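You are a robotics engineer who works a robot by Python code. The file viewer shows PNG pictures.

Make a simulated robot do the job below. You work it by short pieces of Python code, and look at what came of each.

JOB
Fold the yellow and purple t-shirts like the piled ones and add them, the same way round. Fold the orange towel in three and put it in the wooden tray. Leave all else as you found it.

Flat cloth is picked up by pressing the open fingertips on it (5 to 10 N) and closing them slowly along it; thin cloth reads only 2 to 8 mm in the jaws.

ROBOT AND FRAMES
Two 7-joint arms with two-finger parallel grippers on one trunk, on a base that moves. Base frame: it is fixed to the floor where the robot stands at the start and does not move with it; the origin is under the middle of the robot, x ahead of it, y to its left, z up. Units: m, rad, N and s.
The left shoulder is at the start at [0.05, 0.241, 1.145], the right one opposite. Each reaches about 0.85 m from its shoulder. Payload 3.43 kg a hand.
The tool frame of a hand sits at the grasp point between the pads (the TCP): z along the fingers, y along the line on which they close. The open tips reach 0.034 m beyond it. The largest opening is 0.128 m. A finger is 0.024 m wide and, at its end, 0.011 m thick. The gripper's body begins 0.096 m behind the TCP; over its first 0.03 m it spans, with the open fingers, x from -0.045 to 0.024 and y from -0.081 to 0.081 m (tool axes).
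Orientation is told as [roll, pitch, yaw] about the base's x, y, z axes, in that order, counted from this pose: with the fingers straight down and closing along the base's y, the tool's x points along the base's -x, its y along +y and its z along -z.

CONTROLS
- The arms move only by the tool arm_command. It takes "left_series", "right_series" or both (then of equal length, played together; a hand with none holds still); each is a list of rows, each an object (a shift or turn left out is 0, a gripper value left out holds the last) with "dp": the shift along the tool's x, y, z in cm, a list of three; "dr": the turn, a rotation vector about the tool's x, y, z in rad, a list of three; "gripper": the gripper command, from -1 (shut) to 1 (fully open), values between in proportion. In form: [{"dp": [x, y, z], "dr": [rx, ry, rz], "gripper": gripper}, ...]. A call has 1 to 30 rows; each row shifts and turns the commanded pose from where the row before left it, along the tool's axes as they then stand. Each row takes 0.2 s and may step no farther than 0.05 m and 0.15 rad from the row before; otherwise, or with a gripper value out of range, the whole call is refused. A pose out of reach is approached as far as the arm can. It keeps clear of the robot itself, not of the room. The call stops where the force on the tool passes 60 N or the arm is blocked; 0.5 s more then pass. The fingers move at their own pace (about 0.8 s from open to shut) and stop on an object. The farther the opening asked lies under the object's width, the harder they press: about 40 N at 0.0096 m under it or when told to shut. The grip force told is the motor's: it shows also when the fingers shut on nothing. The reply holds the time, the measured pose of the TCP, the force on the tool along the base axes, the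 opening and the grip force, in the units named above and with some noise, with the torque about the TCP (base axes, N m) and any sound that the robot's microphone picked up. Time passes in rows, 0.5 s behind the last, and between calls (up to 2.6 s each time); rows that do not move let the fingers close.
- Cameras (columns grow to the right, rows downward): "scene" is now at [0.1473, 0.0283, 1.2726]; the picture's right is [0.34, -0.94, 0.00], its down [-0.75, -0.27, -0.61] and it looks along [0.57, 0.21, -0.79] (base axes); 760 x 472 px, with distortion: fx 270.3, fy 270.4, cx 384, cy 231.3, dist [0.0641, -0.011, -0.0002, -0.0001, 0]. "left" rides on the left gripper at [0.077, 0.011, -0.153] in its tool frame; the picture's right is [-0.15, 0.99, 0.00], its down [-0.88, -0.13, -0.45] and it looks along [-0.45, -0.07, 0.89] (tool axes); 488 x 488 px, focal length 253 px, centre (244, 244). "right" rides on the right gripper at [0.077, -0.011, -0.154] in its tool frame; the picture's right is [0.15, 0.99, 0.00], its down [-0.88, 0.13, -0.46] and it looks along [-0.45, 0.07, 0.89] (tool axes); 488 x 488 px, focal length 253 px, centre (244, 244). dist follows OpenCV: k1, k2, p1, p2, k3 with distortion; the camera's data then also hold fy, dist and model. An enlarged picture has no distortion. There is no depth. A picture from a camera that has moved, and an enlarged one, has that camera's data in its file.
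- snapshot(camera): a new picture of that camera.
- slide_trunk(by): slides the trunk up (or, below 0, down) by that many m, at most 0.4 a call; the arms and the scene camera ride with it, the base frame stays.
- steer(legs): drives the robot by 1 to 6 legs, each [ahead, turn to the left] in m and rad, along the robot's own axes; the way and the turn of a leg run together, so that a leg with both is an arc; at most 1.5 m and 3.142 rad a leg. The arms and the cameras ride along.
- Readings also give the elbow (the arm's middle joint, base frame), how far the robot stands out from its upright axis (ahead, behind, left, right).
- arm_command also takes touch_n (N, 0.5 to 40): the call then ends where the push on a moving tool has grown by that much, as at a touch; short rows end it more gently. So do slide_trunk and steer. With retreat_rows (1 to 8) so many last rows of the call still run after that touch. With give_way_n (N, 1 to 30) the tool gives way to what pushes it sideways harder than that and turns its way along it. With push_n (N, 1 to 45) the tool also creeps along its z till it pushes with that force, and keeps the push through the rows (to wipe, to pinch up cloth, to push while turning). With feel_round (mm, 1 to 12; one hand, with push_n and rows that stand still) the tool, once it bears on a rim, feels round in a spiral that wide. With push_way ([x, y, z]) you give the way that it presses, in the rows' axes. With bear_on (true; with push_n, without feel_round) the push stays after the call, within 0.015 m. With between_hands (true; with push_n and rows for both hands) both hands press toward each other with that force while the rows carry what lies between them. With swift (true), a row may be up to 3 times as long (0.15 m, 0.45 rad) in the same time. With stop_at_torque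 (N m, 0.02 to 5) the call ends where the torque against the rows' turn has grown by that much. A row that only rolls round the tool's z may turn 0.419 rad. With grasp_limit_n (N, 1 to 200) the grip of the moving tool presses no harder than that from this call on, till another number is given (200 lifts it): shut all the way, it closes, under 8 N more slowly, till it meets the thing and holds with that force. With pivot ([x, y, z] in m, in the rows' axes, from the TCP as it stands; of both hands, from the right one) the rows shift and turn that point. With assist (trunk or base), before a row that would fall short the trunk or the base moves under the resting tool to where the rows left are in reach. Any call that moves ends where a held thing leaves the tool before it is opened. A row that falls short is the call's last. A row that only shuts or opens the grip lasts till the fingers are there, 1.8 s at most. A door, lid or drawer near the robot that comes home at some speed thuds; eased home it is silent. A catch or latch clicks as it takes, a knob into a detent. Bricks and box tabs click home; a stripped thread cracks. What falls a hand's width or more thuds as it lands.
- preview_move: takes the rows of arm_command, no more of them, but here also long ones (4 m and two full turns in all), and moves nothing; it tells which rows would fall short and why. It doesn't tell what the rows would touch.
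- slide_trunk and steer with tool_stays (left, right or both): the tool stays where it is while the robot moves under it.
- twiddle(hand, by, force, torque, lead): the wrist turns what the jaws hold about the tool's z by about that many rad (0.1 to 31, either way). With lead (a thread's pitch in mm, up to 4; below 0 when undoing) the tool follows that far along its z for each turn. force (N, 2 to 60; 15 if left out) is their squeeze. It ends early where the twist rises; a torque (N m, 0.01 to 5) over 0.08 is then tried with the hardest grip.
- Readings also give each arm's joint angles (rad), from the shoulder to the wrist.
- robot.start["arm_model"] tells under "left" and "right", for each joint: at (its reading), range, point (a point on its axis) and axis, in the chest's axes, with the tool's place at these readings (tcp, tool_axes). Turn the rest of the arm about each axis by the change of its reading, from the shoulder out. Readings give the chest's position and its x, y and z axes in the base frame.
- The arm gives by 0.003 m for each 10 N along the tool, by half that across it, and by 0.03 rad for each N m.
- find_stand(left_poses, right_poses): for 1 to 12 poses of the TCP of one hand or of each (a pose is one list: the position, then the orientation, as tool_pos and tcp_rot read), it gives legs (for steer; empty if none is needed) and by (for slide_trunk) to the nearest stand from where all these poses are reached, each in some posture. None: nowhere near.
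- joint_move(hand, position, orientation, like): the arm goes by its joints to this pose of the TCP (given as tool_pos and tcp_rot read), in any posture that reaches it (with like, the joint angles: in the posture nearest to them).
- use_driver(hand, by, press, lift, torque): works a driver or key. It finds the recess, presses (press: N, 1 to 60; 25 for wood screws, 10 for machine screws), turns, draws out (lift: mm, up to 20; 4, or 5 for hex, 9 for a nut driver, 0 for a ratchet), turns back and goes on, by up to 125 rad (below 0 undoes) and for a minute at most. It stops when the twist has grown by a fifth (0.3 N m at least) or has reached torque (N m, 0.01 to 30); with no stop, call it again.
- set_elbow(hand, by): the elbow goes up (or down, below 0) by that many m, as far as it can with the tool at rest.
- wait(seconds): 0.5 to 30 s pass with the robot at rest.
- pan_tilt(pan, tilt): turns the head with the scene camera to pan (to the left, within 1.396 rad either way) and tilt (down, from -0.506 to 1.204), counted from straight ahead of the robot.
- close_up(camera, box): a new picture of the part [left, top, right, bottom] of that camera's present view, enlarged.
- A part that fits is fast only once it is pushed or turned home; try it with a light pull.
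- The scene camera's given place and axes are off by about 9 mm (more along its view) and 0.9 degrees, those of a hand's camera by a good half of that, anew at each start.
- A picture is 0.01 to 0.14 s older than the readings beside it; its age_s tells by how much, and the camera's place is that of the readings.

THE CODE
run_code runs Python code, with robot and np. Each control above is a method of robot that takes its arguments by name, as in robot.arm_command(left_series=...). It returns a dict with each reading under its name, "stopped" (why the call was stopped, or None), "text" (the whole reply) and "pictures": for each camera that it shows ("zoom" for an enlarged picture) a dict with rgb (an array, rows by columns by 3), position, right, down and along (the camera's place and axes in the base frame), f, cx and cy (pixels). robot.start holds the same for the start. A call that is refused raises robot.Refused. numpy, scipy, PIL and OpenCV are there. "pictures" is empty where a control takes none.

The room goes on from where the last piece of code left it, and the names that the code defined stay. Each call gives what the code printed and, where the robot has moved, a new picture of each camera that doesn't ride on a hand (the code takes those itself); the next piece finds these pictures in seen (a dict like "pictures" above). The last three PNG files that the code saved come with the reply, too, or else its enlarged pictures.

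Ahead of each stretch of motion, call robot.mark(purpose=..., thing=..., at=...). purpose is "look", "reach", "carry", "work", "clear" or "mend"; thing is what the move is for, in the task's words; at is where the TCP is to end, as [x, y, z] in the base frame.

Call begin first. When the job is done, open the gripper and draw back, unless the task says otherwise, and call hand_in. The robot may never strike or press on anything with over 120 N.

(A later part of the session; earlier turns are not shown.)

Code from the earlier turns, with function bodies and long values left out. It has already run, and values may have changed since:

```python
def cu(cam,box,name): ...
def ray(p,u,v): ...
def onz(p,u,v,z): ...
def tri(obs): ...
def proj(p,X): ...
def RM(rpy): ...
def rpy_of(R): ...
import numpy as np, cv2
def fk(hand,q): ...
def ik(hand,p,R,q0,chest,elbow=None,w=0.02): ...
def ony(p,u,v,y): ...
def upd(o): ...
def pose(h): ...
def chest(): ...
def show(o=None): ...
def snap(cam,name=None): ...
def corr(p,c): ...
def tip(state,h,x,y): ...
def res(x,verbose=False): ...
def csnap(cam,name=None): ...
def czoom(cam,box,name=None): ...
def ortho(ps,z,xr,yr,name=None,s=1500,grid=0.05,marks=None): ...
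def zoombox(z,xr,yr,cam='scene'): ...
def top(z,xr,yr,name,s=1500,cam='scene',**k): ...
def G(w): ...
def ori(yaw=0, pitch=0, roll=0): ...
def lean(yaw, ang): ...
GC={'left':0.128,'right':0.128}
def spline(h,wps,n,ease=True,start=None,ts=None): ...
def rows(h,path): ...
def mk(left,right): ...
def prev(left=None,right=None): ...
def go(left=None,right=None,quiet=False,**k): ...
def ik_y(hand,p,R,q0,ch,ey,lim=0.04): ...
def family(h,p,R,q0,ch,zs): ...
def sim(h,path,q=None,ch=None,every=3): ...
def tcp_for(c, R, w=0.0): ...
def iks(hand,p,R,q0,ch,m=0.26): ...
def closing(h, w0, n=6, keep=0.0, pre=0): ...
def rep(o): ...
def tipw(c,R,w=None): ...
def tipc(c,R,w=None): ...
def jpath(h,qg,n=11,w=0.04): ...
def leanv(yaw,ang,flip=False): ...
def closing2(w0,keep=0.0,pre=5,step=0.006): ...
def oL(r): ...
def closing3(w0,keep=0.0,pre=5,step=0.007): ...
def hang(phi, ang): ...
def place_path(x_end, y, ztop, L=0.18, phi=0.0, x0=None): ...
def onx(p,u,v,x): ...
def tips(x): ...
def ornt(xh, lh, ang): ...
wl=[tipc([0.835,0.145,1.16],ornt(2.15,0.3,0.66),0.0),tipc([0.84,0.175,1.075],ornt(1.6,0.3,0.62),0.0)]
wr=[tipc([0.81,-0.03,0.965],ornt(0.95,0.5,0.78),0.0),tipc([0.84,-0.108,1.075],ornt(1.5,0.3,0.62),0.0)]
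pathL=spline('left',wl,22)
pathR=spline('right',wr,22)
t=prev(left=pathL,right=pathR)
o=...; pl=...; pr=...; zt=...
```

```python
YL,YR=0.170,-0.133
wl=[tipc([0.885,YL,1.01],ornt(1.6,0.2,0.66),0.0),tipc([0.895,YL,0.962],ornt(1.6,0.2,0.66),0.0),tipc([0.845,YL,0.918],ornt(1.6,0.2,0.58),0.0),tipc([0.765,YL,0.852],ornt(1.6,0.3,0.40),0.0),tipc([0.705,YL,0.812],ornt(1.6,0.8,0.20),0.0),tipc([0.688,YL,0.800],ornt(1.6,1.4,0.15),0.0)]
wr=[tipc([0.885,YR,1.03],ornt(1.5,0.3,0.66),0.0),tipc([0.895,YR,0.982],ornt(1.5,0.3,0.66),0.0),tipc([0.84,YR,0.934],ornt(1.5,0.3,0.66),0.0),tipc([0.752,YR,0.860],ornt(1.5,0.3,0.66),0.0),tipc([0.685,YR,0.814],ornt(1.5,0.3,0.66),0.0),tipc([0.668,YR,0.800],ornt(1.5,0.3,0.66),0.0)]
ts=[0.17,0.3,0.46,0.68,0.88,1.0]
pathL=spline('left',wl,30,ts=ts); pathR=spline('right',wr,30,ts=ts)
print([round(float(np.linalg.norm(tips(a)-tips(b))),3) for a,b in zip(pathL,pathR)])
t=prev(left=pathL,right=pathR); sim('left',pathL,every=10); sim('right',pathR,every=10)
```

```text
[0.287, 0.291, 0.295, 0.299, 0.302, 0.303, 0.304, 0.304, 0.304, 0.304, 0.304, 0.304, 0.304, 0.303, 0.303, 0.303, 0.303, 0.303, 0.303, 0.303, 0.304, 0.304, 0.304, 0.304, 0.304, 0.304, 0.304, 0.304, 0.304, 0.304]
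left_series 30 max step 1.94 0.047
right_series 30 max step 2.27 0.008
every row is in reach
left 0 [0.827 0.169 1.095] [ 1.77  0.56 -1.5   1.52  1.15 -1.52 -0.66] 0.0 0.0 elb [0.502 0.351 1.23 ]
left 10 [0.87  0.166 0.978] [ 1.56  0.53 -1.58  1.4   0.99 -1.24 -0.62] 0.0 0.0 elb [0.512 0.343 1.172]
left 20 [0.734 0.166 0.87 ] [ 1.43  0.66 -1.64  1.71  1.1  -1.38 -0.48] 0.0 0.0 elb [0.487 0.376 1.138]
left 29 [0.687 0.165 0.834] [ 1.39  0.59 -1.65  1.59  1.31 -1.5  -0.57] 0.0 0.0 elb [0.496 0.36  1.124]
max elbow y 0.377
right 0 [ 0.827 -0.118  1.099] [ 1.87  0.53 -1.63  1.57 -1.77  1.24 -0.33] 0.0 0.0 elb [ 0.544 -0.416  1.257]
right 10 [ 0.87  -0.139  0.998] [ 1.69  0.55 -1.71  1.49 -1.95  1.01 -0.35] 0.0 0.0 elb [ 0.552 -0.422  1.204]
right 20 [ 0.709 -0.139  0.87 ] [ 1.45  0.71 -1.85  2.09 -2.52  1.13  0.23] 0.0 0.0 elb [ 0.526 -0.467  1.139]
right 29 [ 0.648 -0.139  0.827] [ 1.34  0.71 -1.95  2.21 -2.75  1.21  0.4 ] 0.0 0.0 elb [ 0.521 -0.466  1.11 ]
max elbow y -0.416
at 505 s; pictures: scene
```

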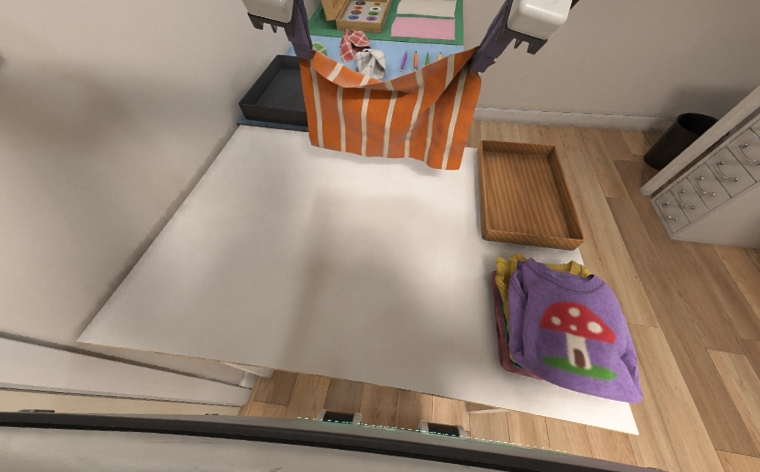

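```python
wr=[tipc([0.885,YR,1.03],ornt(1.5,0.3,0.66),0.0),tipc([0.895,YR,0.982],ornt(1.5,0.3,0.66),0.0),tipc([0.84,YR,0.934],ornt(1.5,0.2,0.58),0.0),tipc([0.752,YR,0.860],ornt(1.53,0.05,0.45),0.0),tipc([0.685,YR,0.814],ornt(1.55,-0.05,0.35),0.0),tipc([0.668,YR,0.800],ornt(1.55,-0.1,0.32),0.0)]
pathR=spline('right',wr,30,ts=ts)
t=prev(left=pathL,right=pathR)
if 'every row' in t:
    robot.mark(purpose='work',thing='orange towel, lay it flat',at=wr[-1][0].tolist())
    o=go(left=pathL,right=pathR)
    pr=csnap('right','r.png'); pl=csnap('left','l.png')
    top(0.783,(0.55,1.0),(-0.22,0.3),'t.png',s=1800,grid=0.05)
```

```text
left_series 30 max step 1.94 0.047
right_series 30 max step 2.19 0.03
every row is in reach
["left joints allow a turn about the tool's z of: [2.443, -3.665]", "right joints allow a turn about the tool's z of: [3.665, -3.316]"]
t 510.9 stopped: None
left [0.6885, 0.1651, 0.8338] [0.037, 0.147, -1.539] F [0.9, -1.6, 0.9] w 0.0025 gf 11.3 elb [0.497, 0.36, 1.127] q [1.4, 0.595, -1.672, 1.593, 1.312, -1.482, -0.564]
right [0.6584, -0.1332, 0.8314] [0.328, -0.028, -1.59] F [0.5, -0.4, -1.3] w 0.002 gf 40.2 elb [0.559, -0.408, 1.154] q [1.522, 0.497, -1.918, 1.957, -2.1, 1.292, 0.103]
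base [0.2095, -0.0534, 0.056] chest [0.2068, -0.0556, 1.1748] out [0.56, 0.28, 0.46, 0.44]
at 511 s; pictures: scene, r.png, l.png, t.png
```

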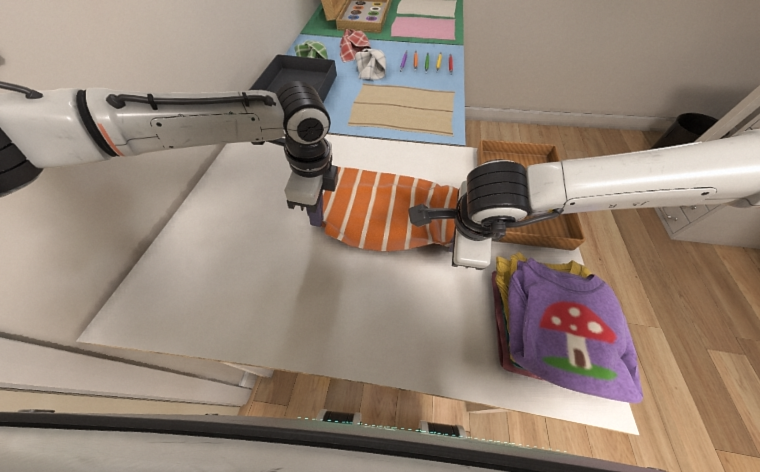

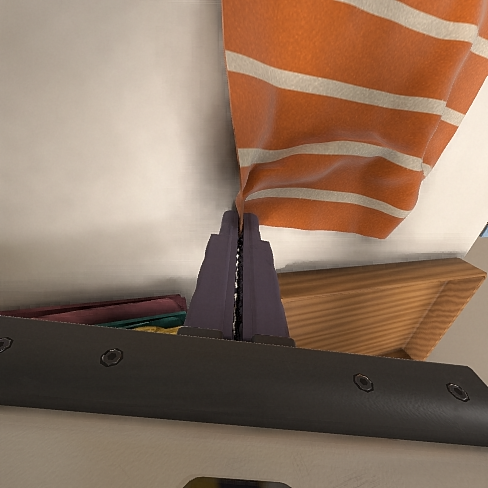

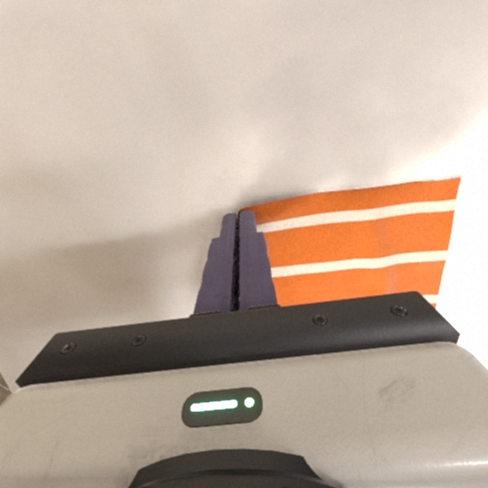

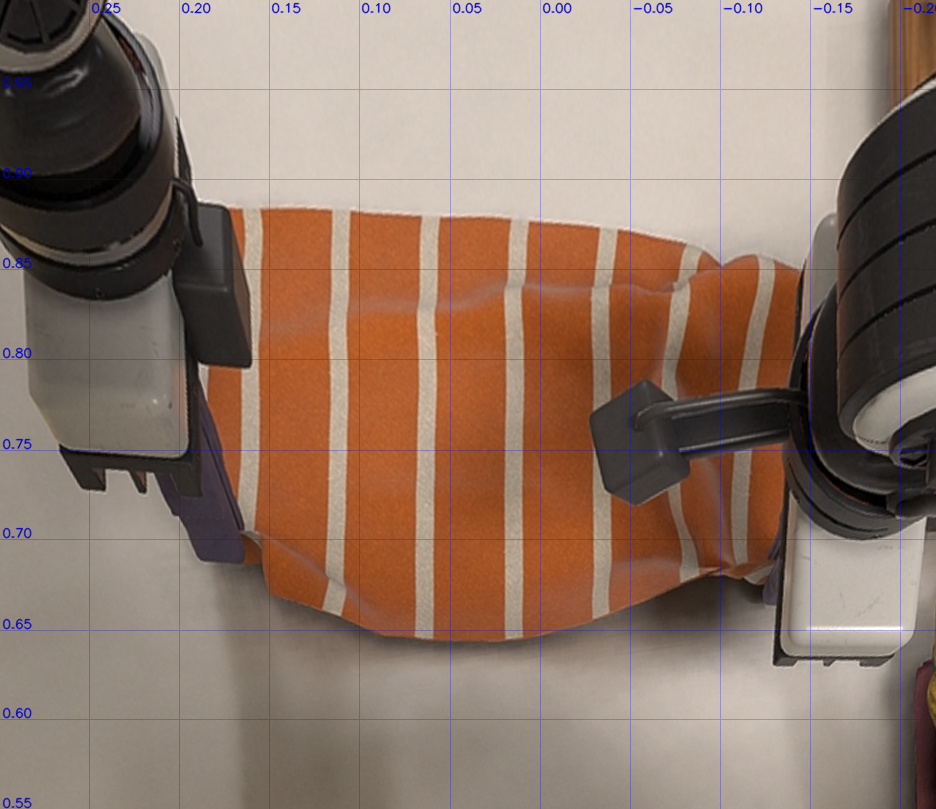

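```python
r1=tipc([0.653,-0.148,0.796],ornt(1.55,-0.1,0.30),0.0)
l1=tipc([0.682,0.170,0.792],ornt(1.6,1.4,0.12),0.0)
pr_=spline('right',[r1],5); pl_=spline('left',[l1],5)+[(l1[0],l1[1],0.03)]*3
RC=ornt(2.0,-1.14,0.55)
wl=[tipc([0.686,0.166,0.83],ornt(1.62,1.0,0.1),0.034),tipc([0.74,0.06,0.875],ornt(1.78,-0.9,0.28),0.036),tipc([0.81,-0.08,0.865],ornt(1.95,-1.1,0.50),0.036),tipc([0.832,-0.135,0.828],RC,0.036)]
a=spline('left',wl,21,start=l1[:2]); pathL=pl_+[(r[0],r[1],max(r[2],0.03)) for r in a]
pathR=pr_+[pr_[-1]]*(len(pathL)-len(pr_))
t=prev(left=pathL,right=pathR); sim('left',pathL+spline('left',[tipw([0.828,-0.128,0.779],RC,0.036)],3,start=wl[-1][:2]),every=8)
if 'every row' in t:
    robot.mark(purpose='reach',thing='orange towel, far right corner',at=wl[-1][0].tolist())
    o=go(left=pathL,right=pathR)
    pr=csnap('right','r.png'); pl=csnap('left','l.png')
    top(0.783,(0.55,1.0),(-0.22,0.3),'t.png',s=1800,grid=0.05)
```

```text
left_series 29 max step 2.55 0.069
right_series 29 max step 0.52 0.007
every row is in reach
left 0 [0.687 0.165 0.833] [ 1.4   0.6  -1.67  1.6   1.31 -1.48 -0.56] 0.0 0.0 elb [0.496 0.361 1.127]
left 8 [0.682 0.166 0.837] [ 1.4   0.63 -1.66  1.63  1.33 -1.47 -0.56] 0.0 0.0 elb [0.49  0.37  1.128]
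left 16 [0.734 0.068 0.908] [ 1.42  0.56 -1.48  1.58  1.43 -1.3  -0.41] 0.0 0.0 elb [0.504 0.352 1.135]
left 24 [ 0.808 -0.078  0.89 ] [ 1.33  0.16 -1.41  1.07  1.45 -1.07 -0.38] 0.0 0.0 elb [0.541 0.235 1.104]
left 31 [ 0.825 -0.121  0.814] [ 1.21 -0.07 -1.4   0.68  1.48 -0.93 -0.57] 0.0 0.0 elb [0.534 0.165 1.07 ]
max elbow y 0.381
["left joints allow a turn about the tool's z of: [2.443, -3.491]", "right joints allow a turn about the tool's z of: [3.665, -3.316]"]
t 517.7 stopped: None
left [0.8248, -0.119, 0.8557] [0.004, -0.55, -1.14] F [1.1, 0.0, 0.9] w 0.0345 gf 0.0 elb [0.54, 0.181, 1.087] q [1.269, -0.016, -1.386, 0.803, 1.463, -0.991, -0.473]
right [0.643, -0.1466, 0.8291] [0.297, -0.021, -1.6] F [0.0, -0.1, -0.7] w 0.002 gf 39.6 elb [0.552, -0.423, 1.153] q [1.517, 0.55, -1.923, 2.011, -2.091, 1.29, 0.108]
base [0.2095, -0.0534, 0.056] chest [0.2068, -0.0554, 1.1752] out [0.66, 0.28, 0.29, 0.45]
at 518 s; pictures: scene, r.png, l.png, t.png
```

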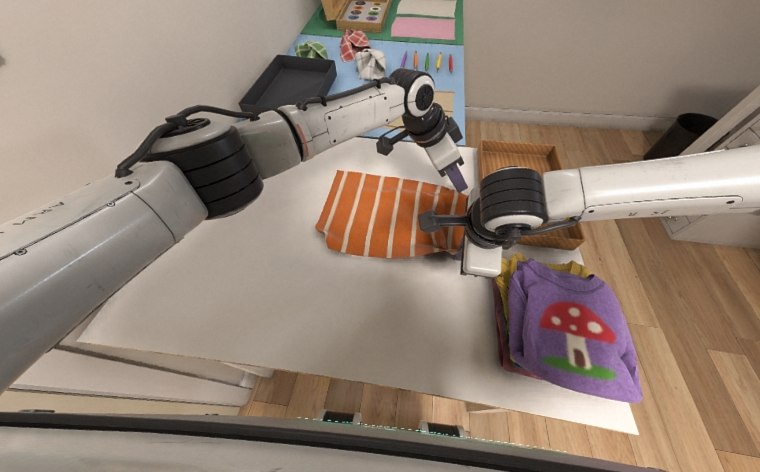

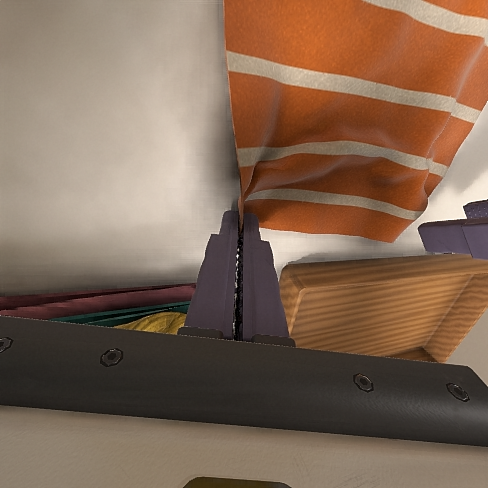

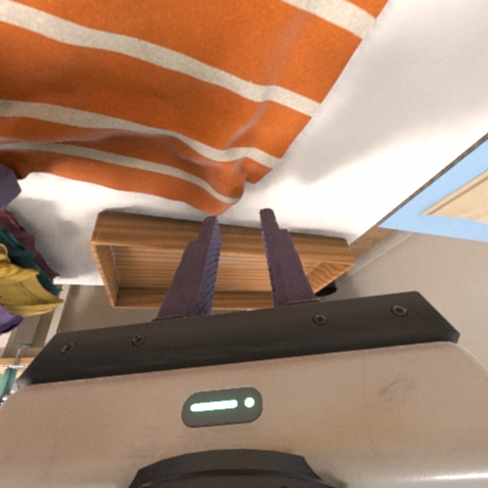

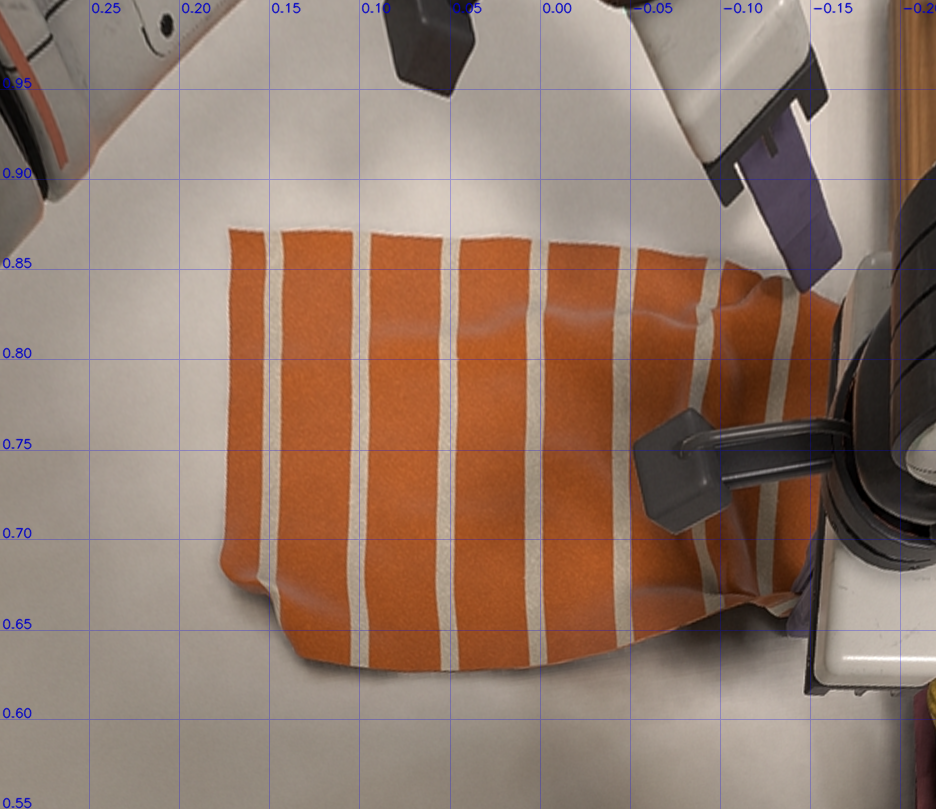

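```python
ortho([pr],0.783,(0.58,0.92),(-0.22,0.05),'or.png',s=2400,grid=0.05)
ortho([pl],0.783,(0.58,0.92),(-0.22,0.05),'ol.png',s=2400,grid=0.05)
print(tri([(pr,391,243),(pl,214,219)]), onz(pr,391,243,0.782))
z=czoom('scene',[305,200,395,270],'z.png')
```

```text
(array([ 0.819, -0.17 ,  0.793]), [np.float64(0.0013836901386112543), np.float64(0.0013836901386110334)]) [ 0.832 -0.175  0.782]
at 518 s; pictures: or.png, ol.png, z.png
```

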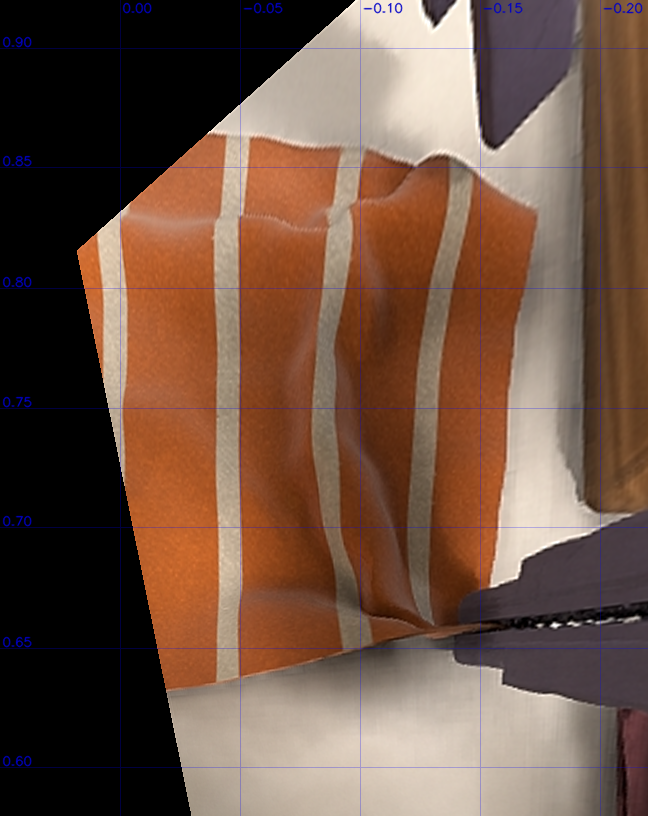

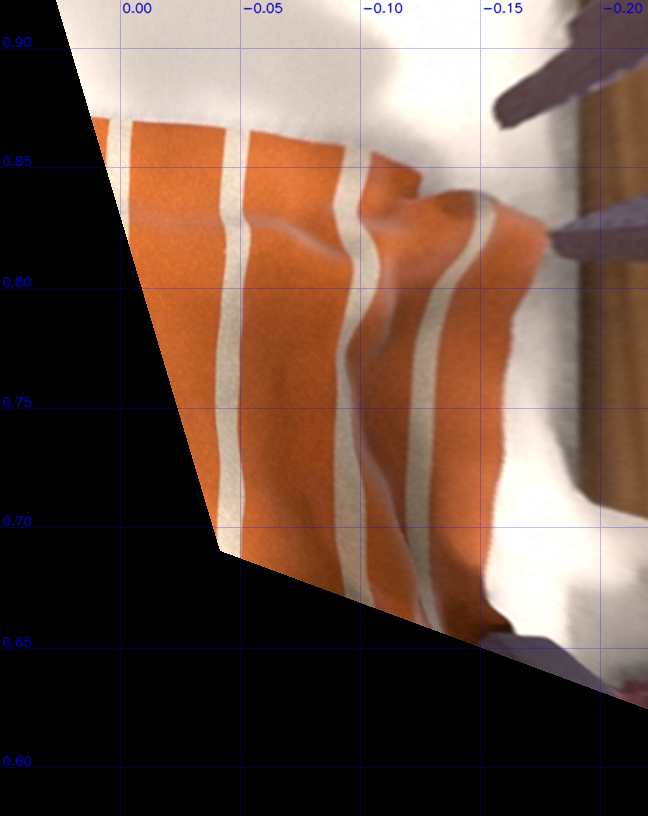

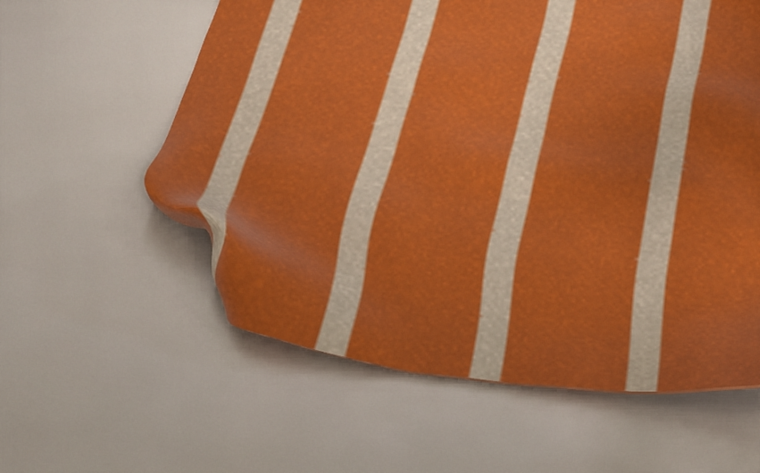

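```python
z2=czoom('right',[350,140,470,260],'z2.png')
z3=czoom('left',[170,110,300,240],'z3.png')
z=czoom('scene',[415,160,485,215],'z.png')
```

```text
at 518 s; pictures: z2.png, z3.png, z.png
```

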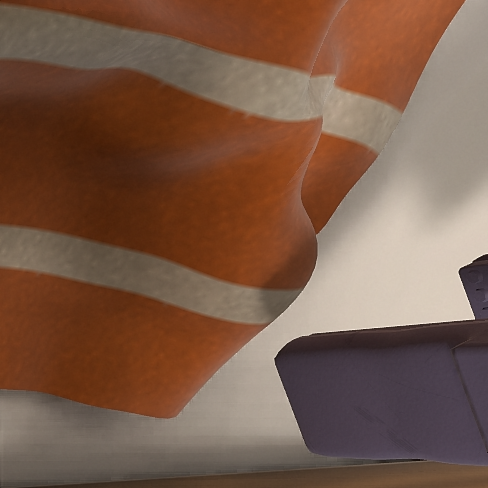

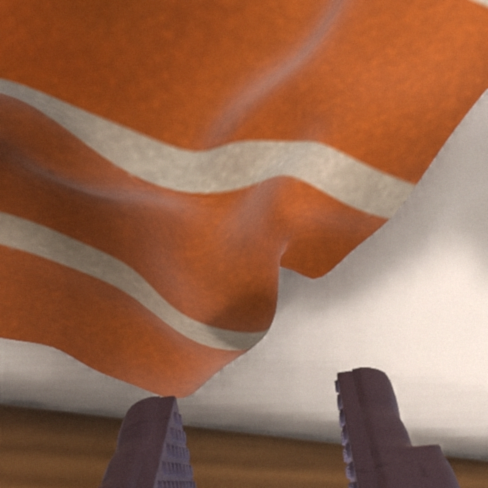

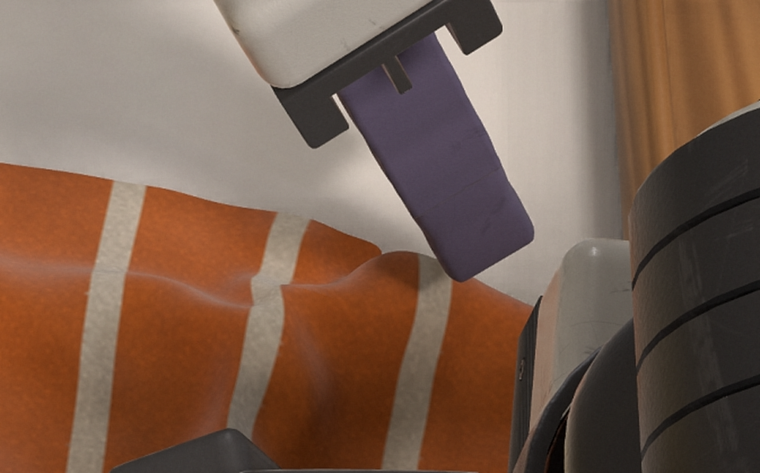

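```python
RC=ornt(1.83,-1.31,0.55)
cC=tipw([0.805,-0.140,0.790],RC,0.036)
pathL=spline('left',[cC],6)
cC0=tipw([0.805,-0.140,0.780],RC,0.036)
t=prev(left=spline('left',[cC0],6))
fl=[tipc([0.815,-0.135,0.83],ornt(1.8,-1.31,0.58),0.0),tipc([0.828,-0.075,0.872],ornt(1.72,-1.33,0.68),0.0),tipc([0.838,-0.01,0.855],ornt(1.65,-1.35,0.8),0.0),tipc([0.842,0.022,0.812],ornt(1.6,-1.37,0.9),0.0)]
fr=[tipc([0.652,-0.135,0.838],ornt(2.1,0.0,0.33),0.0),tipc([0.652,-0.075,0.880],ornt(2.9,0.15,0.38),0.0),tipc([0.652,-0.005,0.862],ornt(3.7,0.25,0.42),0.0),tipc([0.652,0.030,0.815],ornt(4.35,0.3,0.45),0.0)]
fL=spline('left',fl,26,start=cC0[:2]); fR=spline('right',fr,26)
sim('left',spline('left',[cC0],6)+fL,every=8); sim('right',fR,every=6)
if 'every row' in t:
    robot.mark(purpose='reach',thing='orange towel, far right corner',at=cC0[0].tolist())
    o=go(left=pathL,quiet=True)
    R=pose('left')[1]
    o=robot.arm_command(left_series=closing2(0.036,0.0,pre=6),push_n=7.5,push_way=(R.T@[0,0,-1]).tolist()); GC['left']=0.0
    upd(o); show()
    z2=czoom('right',[200,60,488,300],'z2.png'); pl=csnap('left','l.png')
```

```text
left_series 6 max step 0.98 0.035
every row is in reach
left 0 [ 0.822 -0.121  0.851] [ 1.26 -0.02 -1.38  0.79  1.47 -0.99 -0.5 ] 0.0 0.0 elb [0.54  0.18  1.084]
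left 8 [ 0.806 -0.128  0.835] [ 1.22 -0.04 -1.36  0.75  1.53 -1.02 -0.73] 0.0 0.0 elb [0.536 0.174 1.074]
left 16 [ 0.82  -0.074  0.894] [ 1.26  0.16 -1.27  0.93  1.61 -1.08 -0.85] 0.0 0.0 elb [0.537 0.235 1.086]
left 24 [0.833 0.015 0.878] [ 1.15  0.32 -1.12  0.88  1.78 -1.11 -1.26] 0.0 0.0 elb [0.515 0.285 1.061]
left 31 [0.837 0.048 0.833] [ 1.07  0.28 -1.02  0.64  1.89 -1.15 -1.61] 0.0 0.0 elb [0.509 0.274 1.04 ]
max elbow y 0.287
right 0 [ 0.643 -0.146  0.834] [ 1.53  0.55 -1.93  2.02 -2.08  1.29  0.06] 0.0 0.0 elb [ 0.552 -0.423  1.158]
right 6 [ 0.641 -0.132  0.875] [ 1.67  0.53 -1.95  2.08 -2.01  1.27 -0.45] 0.0 0.0 elb [ 0.555 -0.417  1.197]
right 12 [ 0.639 -0.073  0.911] [ 1.8   0.36 -1.95  2.05 -1.92  1.23 -1.11] 0.0 0.0 elb [ 0.566 -0.368  1.235]
right 18 [ 0.639 -0.007  0.892] [ 1.81  0.13 -2.02  1.91 -1.94  1.12 -1.76] 0.0 0.0 elb [ 0.575 -0.299  1.24 ]
right 24 [0.638 0.023 0.851] [ 1.78 -0.01 -2.13  1.81 -2.01  1.01 -2.21] 0.0 0.0 elb [ 0.574 -0.255  1.229]
right 25 [0.638 0.026 0.846] [ 1.78 -0.03 -2.15  1.8  -2.02  1.   -2.25] 0.0 0.0 elb [ 0.574 -0.251  1.227]
max elbow y -0.251
left [0.8042, -0.1329, 0.8178] [0.002, -0.557, -1.316] F [0.3, 1.0, 8.1] w 0.0018 gf 40.4 elb [0.532, 0.162, 1.066] q [1.194, -0.077, -1.344, 0.682, 1.513, -1.002, -0.759]
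right [0.643, -0.1467, 0.8293] [0.299, -0.023, -1.6] F [0.7, -0.7, -1.4] w 0.002 gf 40.0 elb [0.552, -0.423, 1.153] q [1.517, 0.55, -1.923, 2.009, -2.093, 1.29, 0.11]
base [0.2095, -0.0534, 0.056] chest [0.2062, -0.0553, 1.1752] out [0.65, 0.28, 0.3, 0.45]
at 530 s; pictures: scene, z2.png, l.png
```

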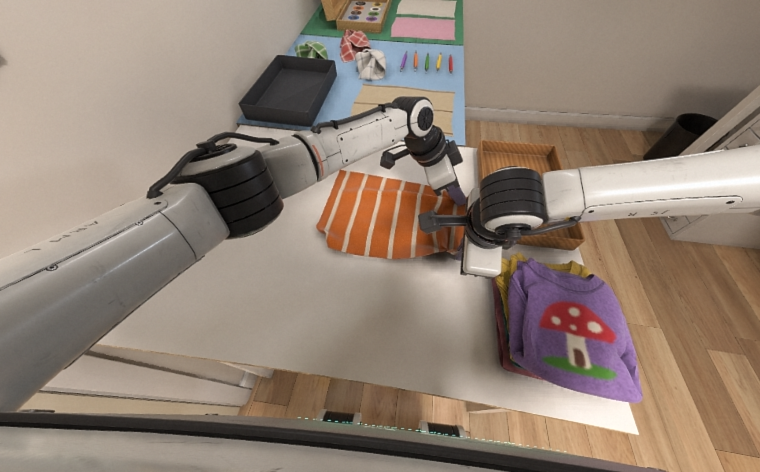

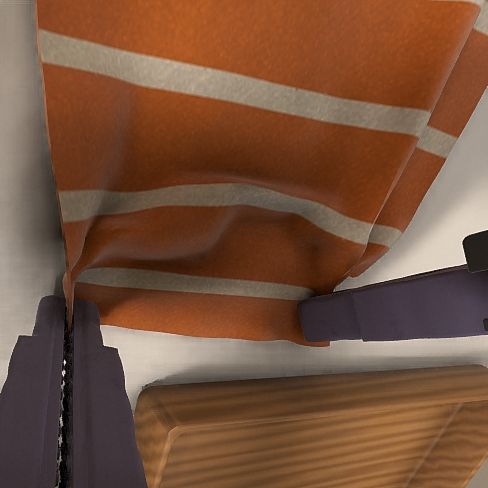

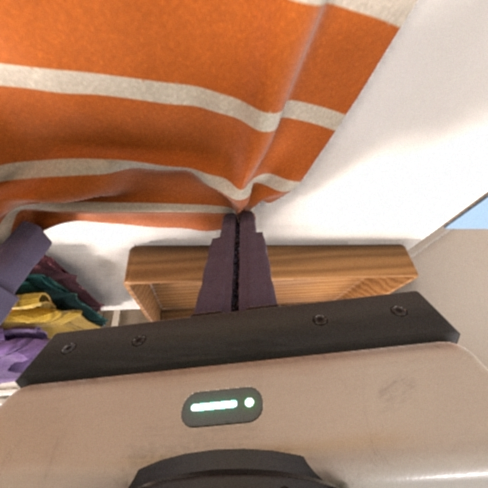

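```python
fl=[tipc([0.812,-0.140,0.828],ornt(1.8,-1.31,0.58),0.0),tipc([0.816,-0.078,0.868],ornt(1.72,-1.33,0.68),0.0),tipc([0.819,-0.015,0.85],ornt(1.65,-1.35,0.8),0.0),tipc([0.821,0.016,0.808],ornt(1.6,-1.37,0.9),0.0)]
fr=[tipc([0.656,-0.137,0.838],ornt(2.1,0.0,0.33),0.0),tipc([0.660,-0.075,0.878],ornt(2.9,0.15,0.38),0.0),tipc([0.662,-0.005,0.858],ornt(3.75,0.25,0.45),0.0),tipc([0.664,0.028,0.806],ornt(4.5,0.3,0.5),0.0)]
pathL=spline('left',fl,26); pathR=spline('right',fr,26)
print([round(float(np.linalg.norm(tips(a)-tips(b))),3) for a,b in zip(pathL,pathR)])
t=prev(left=pathL,right=pathR)
if 'every row' in t:
    robot.mark(purpose='work',thing='orange towel, fold the first third',at=fr[-1][0].tolist())
    o=go(left=pathL,right=pathR)
    pr=csnap('right','r.png'); pl=csnap('left','l.png')
    top(0.787,(0.55,1.0),(-0.22,0.3),'t.png',s=1800,grid=0.05)
```

```text
[0.156, 0.156, 0.156, 0.156, 0.156, 0.156, 0.156, 0.156, 0.156, 0.156, 0.156, 0.156, 0.156, 0.157, 0.157, 0.157, 0.157, 0.157, 0.158, 0.158, 0.158, 0.158, 0.157, 0.157, 0.157, 0.157]
left_series 26 max step 1.25 0.023
right_series 26 max step 1.42 0.141
every row is in reach
["left joints allow a turn about the tool's z of: [1.396, -4.712]", "right joints allow a turn about the tool's z of: [6.109, -0.873]"]
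t 535.4 stopped: None
left [0.8129, 0.0424, 0.8263] [0.19, -0.88, -1.625] F [-2.3, -1.0, 0.8] w 0.0018 gf 39.4 elb [0.491, 0.298, 1.024] q [1.002, 0.367, -1.021, 0.846, 1.845, -1.101, -1.501]
right [0.6493, 0.0221, 0.8363] [-0.44, -0.239, 1.41] F [3.1, -0.1, -0.2] w 0.002 gf 39.5 elb [0.573, -0.246, 1.23] q [1.791, -0.045, -2.215, 1.792, -2.089, 0.946, -2.328]
base [0.2095, -0.0534, 0.056] chest [0.2068, -0.0556, 1.1743] out [0.67, 0.28, 0.41, 0.3]
at 535 s; pictures: scene, r.png, l.png, t.png
```

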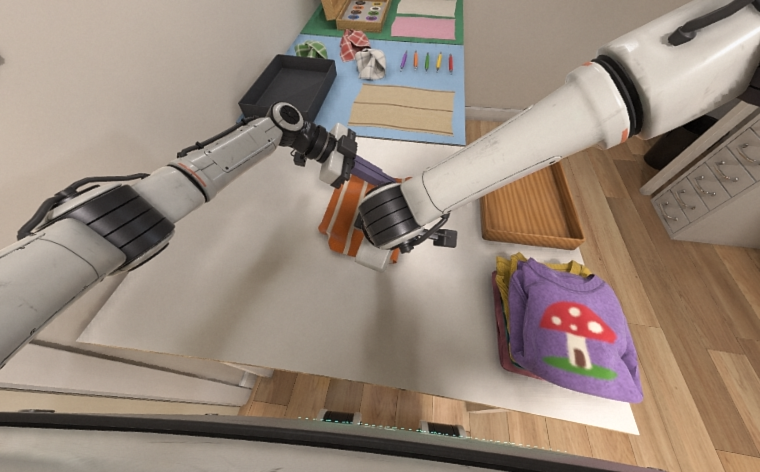

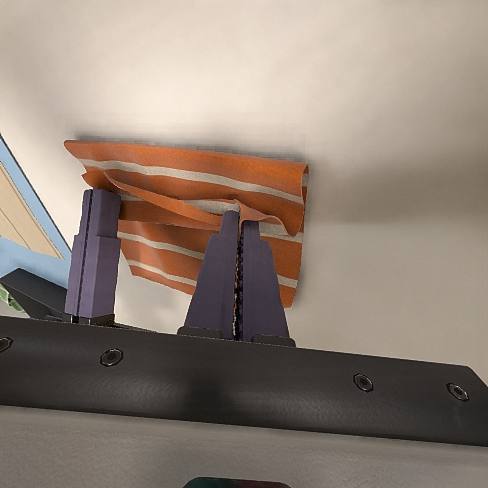

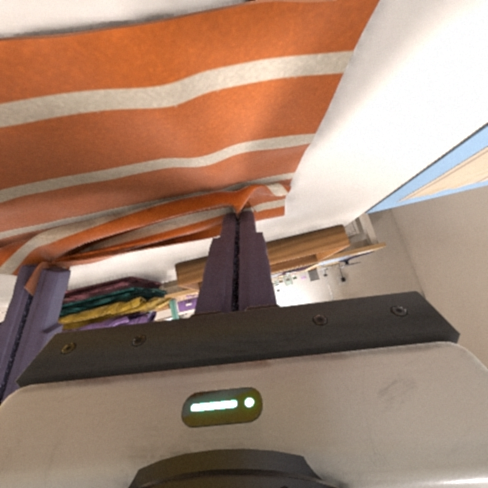

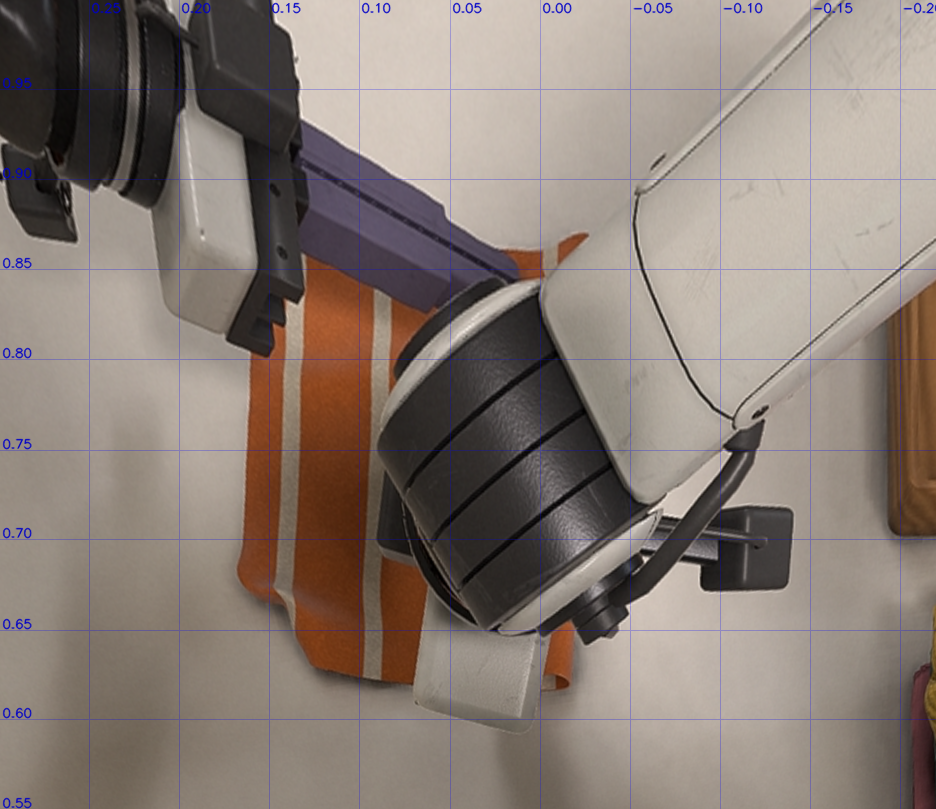

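```python
ortho([pr],0.788,(0.58,0.92),(-0.12,0.2),'or.png',s=2400,grid=0.05)
z2=czoom('right',[50,100,330,330],'z2.png')
```

```text
at 535 s; pictures: or.png, z2.png
```

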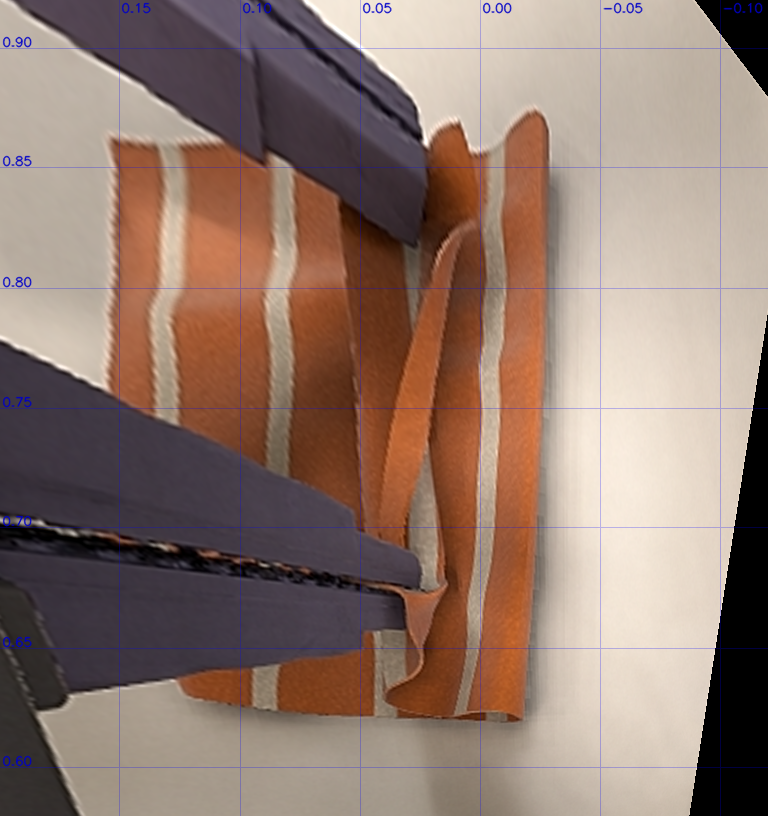

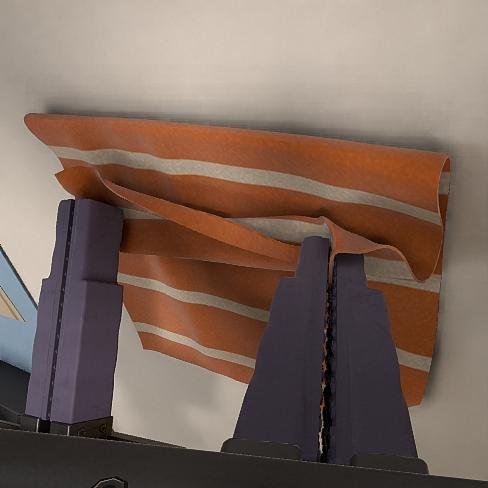

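```python
fl=[tipc([0.820,0.005,0.875],ornt(1.65,-1.35,0.75),0.0),tipc([0.817,-0.035,0.925],ornt(1.7,-1.35,0.6),0.0),tipc([0.814,-0.095,0.890],ornt(1.72,-1.33,0.56),0.0),tipc([0.812,-0.125,0.860],ornt(1.75,-1.31,0.56),0.0)]
fr=[tipc([0.665,0.015,0.875],ornt(4.1,0.3,0.46),0.0),tipc([0.662,-0.030,0.928],ornt(3.5,0.25,0.42),0.0),tipc([0.659,-0.092,0.893],ornt(2.95,0.15,0.38),0.0),tipc([0.657,-0.122,0.863],ornt(2.6,0.05,0.35),0.0)]
pathL=spline('left',fl,22); pathR=spline('right',fr,22)
t=prev(left=pathL,right=pathR)
if 'every row' in t:
    robot.mark(purpose='mend',thing='orange towel, lay the flap out again',at=fr[-1][0].tolist())
    o=go(left=pathL,right=pathR)
    pr=csnap('right','r.png'); pl=csnap('left','l.png')
    top(0.783,(0.55,1.0),(-0.22,0.3),'t.png',s=1800,grid=0.05)
```

```text
left_series 22 max step 1.7 0.033
right_series 22 max step 1.46 0.107
every row is in reach
["left joints allow a turn about the tool's z of: [2.269, -3.665]", "right joints allow a turn about the tool's z of: [4.363, -2.269]"]
t 540.3 stopped: None
left [0.8063, -0.1093, 0.8889] [0.045, -0.552, -1.405] F [-6.3, -1.0, 0.3] w 0.002 gf 39.6 elb [0.542, 0.201, 1.094] q [1.293, 0.047, -1.312, 0.89, 1.525, -1.121, -0.719]
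right [0.648, -0.1215, 0.8952] [0.206, -0.295, -0.562] F [5.6, 0.2, -0.8] w 0.002 gf 39.9 elb [0.555, -0.402, 1.235] q [1.819, 0.473, -2.035, 2.079, -1.929, 1.18, -0.852]
base [0.2095, -0.0534, 0.056] chest [0.2068, -0.0556, 1.1745] out [0.65, 0.28, 0.31, 0.43]
at 540 s; pictures: scene, r.png, l.png, t.png
```

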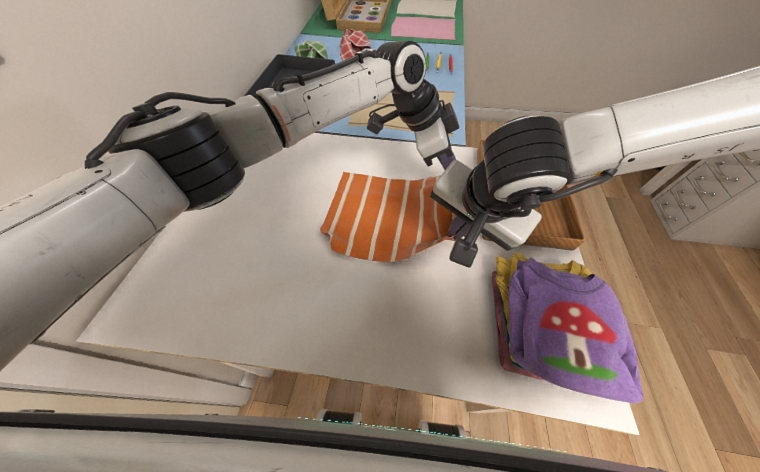

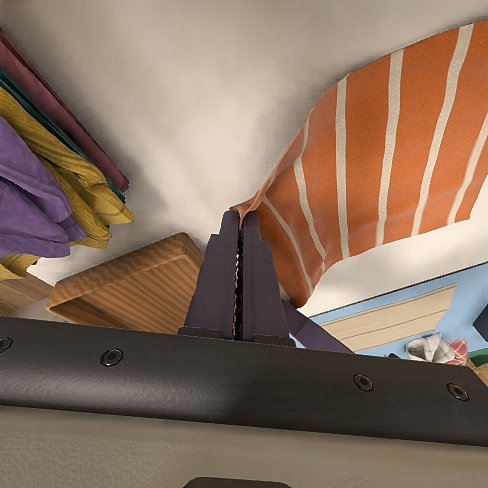

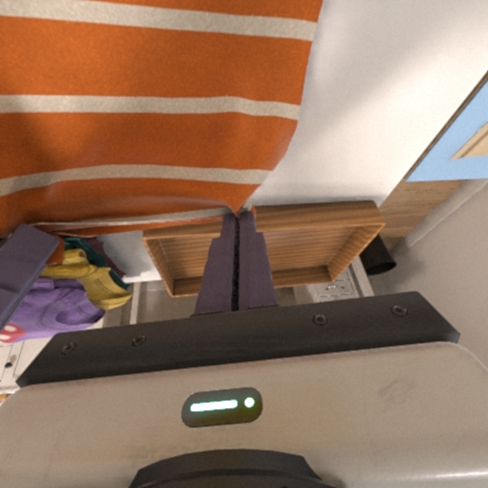

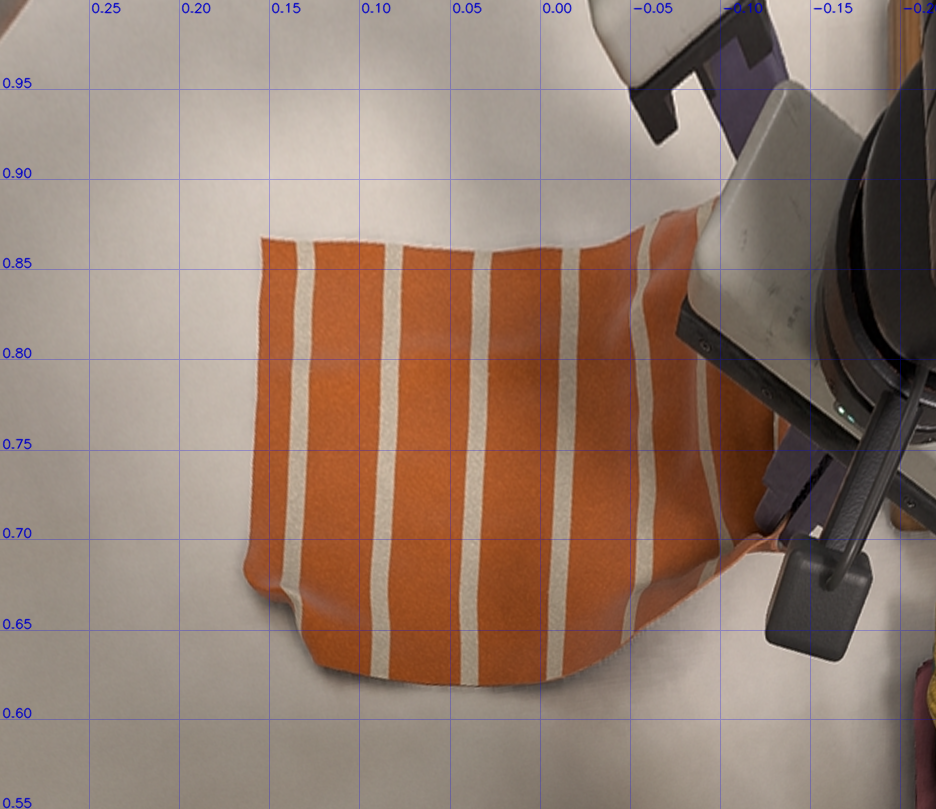

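```python
fl=[tipc([0.809,-0.098,0.860],ornt(1.7,-1.35,0.72),0.0),tipc([0.810,-0.060,0.853],ornt(1.65,-1.37,0.92),0.0),tipc([0.811,-0.028,0.835],ornt(1.6,-1.4,1.08),0.0)]
fr=[tipc([0.660,-0.092,0.862],ornt(3.2,0.15,0.40),0.0),tipc([0.660,-0.050,0.855],ornt(3.9,0.25,0.48),0.0),tipc([0.659,-0.014,0.836],ornt(4.45,0.3,0.54),0.0)]
pathL=spline('left',fl,18); pathR=spline('right',fr,18)
t=prev(left=pathL,right=pathR); sim('left',pathL,every=9)
cam=pathL[-1][0]+pathL[-1][1]@np.array([0.077,0.011,-0.153]); print('left cam',cam)
if 'every row' in t:
    robot.mark(purpose='work',thing='orange towel, fold the first third',at=[0.65,0.02,0.836])
    o=go(left=pathL,right=pathR)
    pr=csnap('right','r.png'); pl=csnap('left','l.png')
    ortho([pr],0.795,(0.58,0.92),(-0.14,0.2),'or.png',s=2400,grid=0.05)
```

```text
left_series 18 max step 0.83 0.038
right_series 18 max step 0.77 0.127
every row is in reach
left 0 [ 0.806 -0.106  0.889] [ 1.28  0.07 -1.3   0.91  1.53 -1.11 -0.73] 0.0 0.0 elb [0.541 0.207 1.091]
left 9 [ 0.804 -0.048  0.879] [ 1.09  0.3  -1.13  1.06  1.71 -1.   -1.08] 0.0 0.0 elb [0.509 0.279 1.043]
left 17 [0.806 0.002 0.851] [ 0.94  0.33 -0.93  0.88  1.94 -1.08 -1.56] 0.0 0.0 elb [0.485 0.288 1.007]
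max elbow y 0.291
left cam [0.798 0.173 0.857]
["left joints allow a turn about the tool's z of: [1.396, -4.887]", "right joints allow a turn about the tool's z of: [6.109, -1.047]"]
t 544.4 stopped: None
left [0.8069, 0.0027, 0.8504] [0.269, -1.059, -1.702] F [-2.7, -0.1, 1.2] w 0.0018 gf 40.2 elb [0.484, 0.287, 1.006] q [0.93, 0.326, -0.913, 0.873, 1.925, -1.087, -1.571]
right [0.6413, -0.0201, 0.8642] [-0.464, -0.271, 1.37] F [2.7, -0.7, -0.1] w 0.002 gf 40.0 elb [0.567, -0.275, 1.268] q [1.916, 0.045, -2.258, 1.988, -2.15, 0.944, -2.173]
base [0.2095, -0.0534, 0.056] chest [0.2068, -0.0556, 1.1746] out [0.66, 0.28, 0.4, 0.31]
at 544 s; pictures: scene, r.png, l.png, or.png
```

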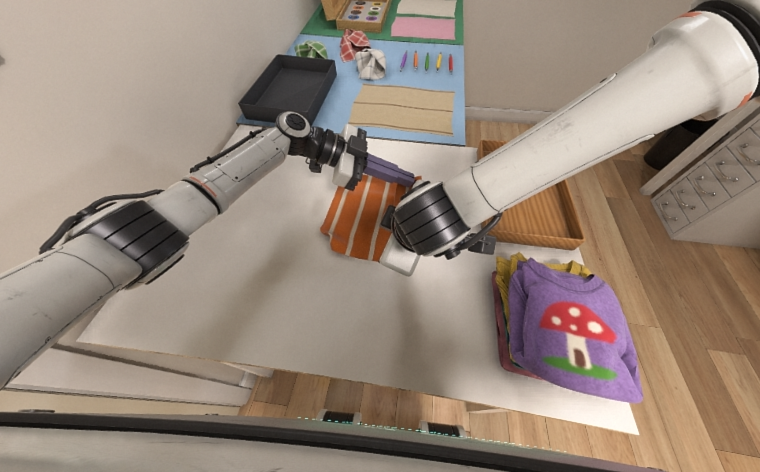

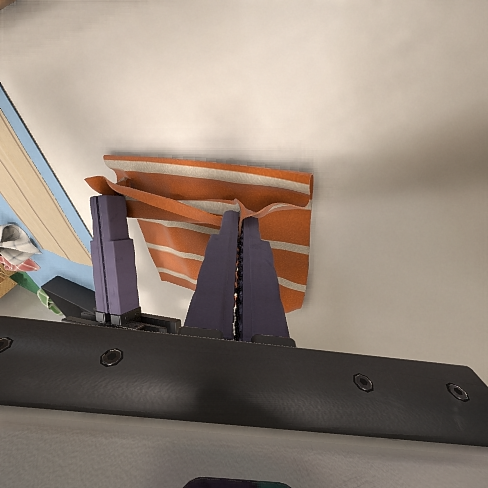

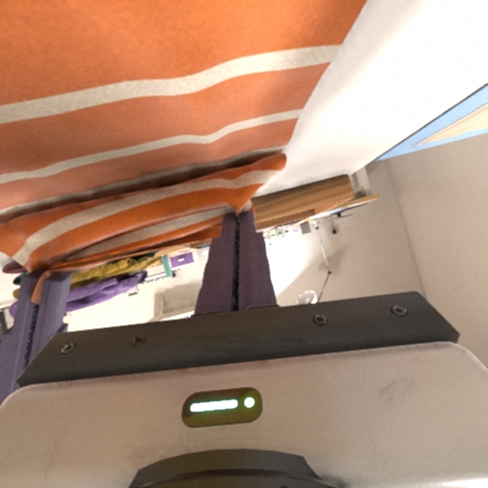

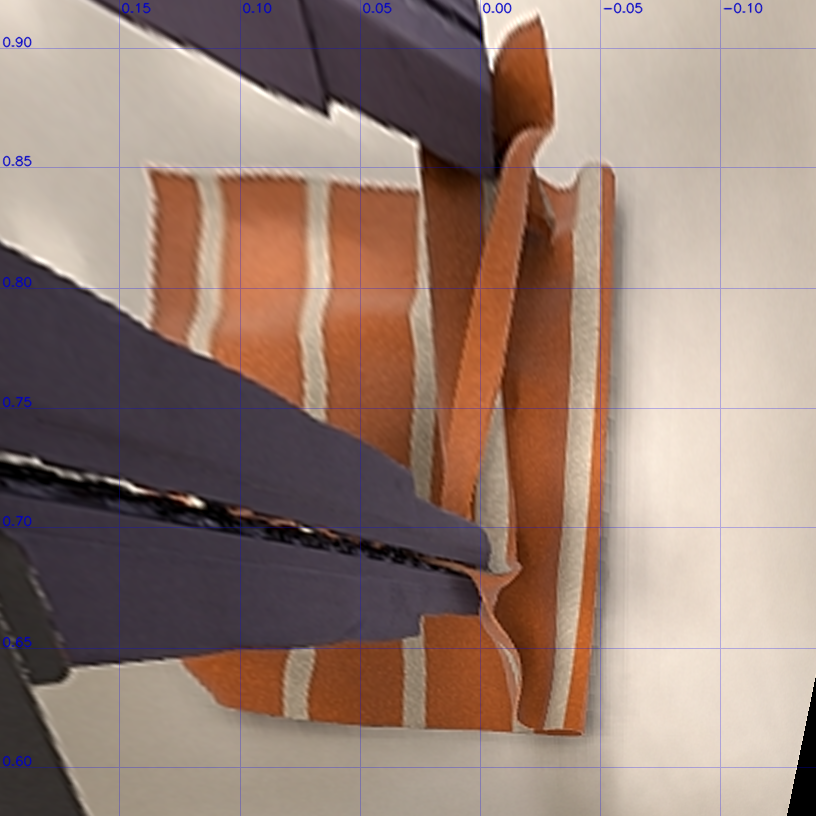

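```python
fl=[tipc([0.810,-0.055,0.872],ornt(1.65,-1.37,0.85),0.0),tipc([0.808,-0.115,0.862],ornt(1.72,-1.33,0.62),0.0),tipc([0.806,-0.150,0.825],ornt(1.75,-1.31,0.56),0.0),tipc([0.805,-0.158,0.806],ornt(1.75,-1.31,0.56),0.0)]
fr=[tipc([0.660,-0.048,0.874],ornt(3.9,0.25,0.48),0.0),tipc([0.658,-0.112,0.865],ornt(3.2,0.12,0.38),0.0),tipc([0.656,-0.148,0.828],ornt(2.65,0.0,0.32),0.0),tipc([0.655,-0.156,0.809],ornt(2.4,-0.05,0.30),0.0)]
pathL=spline('left',fl,20); pathR=spline('right',fr,20)
t=prev(left=pathL,right=pathR)
if 'every row' in t:
    robot.mark(purpose='mend',thing='orange towel, lay the flap out again',at=fr[-1][0].tolist())
    o=go(left=pathL,right=pathR)
    pr=csnap('right','r.png'); pl=csnap('left','l.png')
    top(0.783,(0.55,1.0),(-0.22,0.3),'t.png',s=1800,grid=0.05)
```

```text
left_series 20 max step 1.37 0.044
right_series 20 max step 1.23 0.127
every row is in reach
["left joints allow a turn about the tool's z of: [2.094, -3.665]", "right joints allow a turn about the tool's z of: [4.538, -2.443]"]
t 548.9 stopped: None
left [0.8008, -0.1408, 0.8352] [0.051, -0.567, -1.403] F [-2.6, -1.5, 1.1] w 0.0018 gf 39.4 elb [0.535, 0.168, 1.07] q [1.211, -0.056, -1.339, 0.759, 1.496, -1.012, -0.77]
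right [0.6448, -0.1545, 0.8418] [0.201, -0.229, -0.763] F [3.2, -2.0, 0.7] w 0.002 gf 39.2 elb [0.553, -0.418, 1.206] q [1.721, 0.527, -2.114, 2.047, -2.007, 1.129, -0.686]
base [0.2095, -0.0534, 0.056] chest [0.2068, -0.0555, 1.1743] out [0.64, 0.28, 0.29, 0.45]
at 549 s; pictures: scene, r.png, l.png, t.png
```

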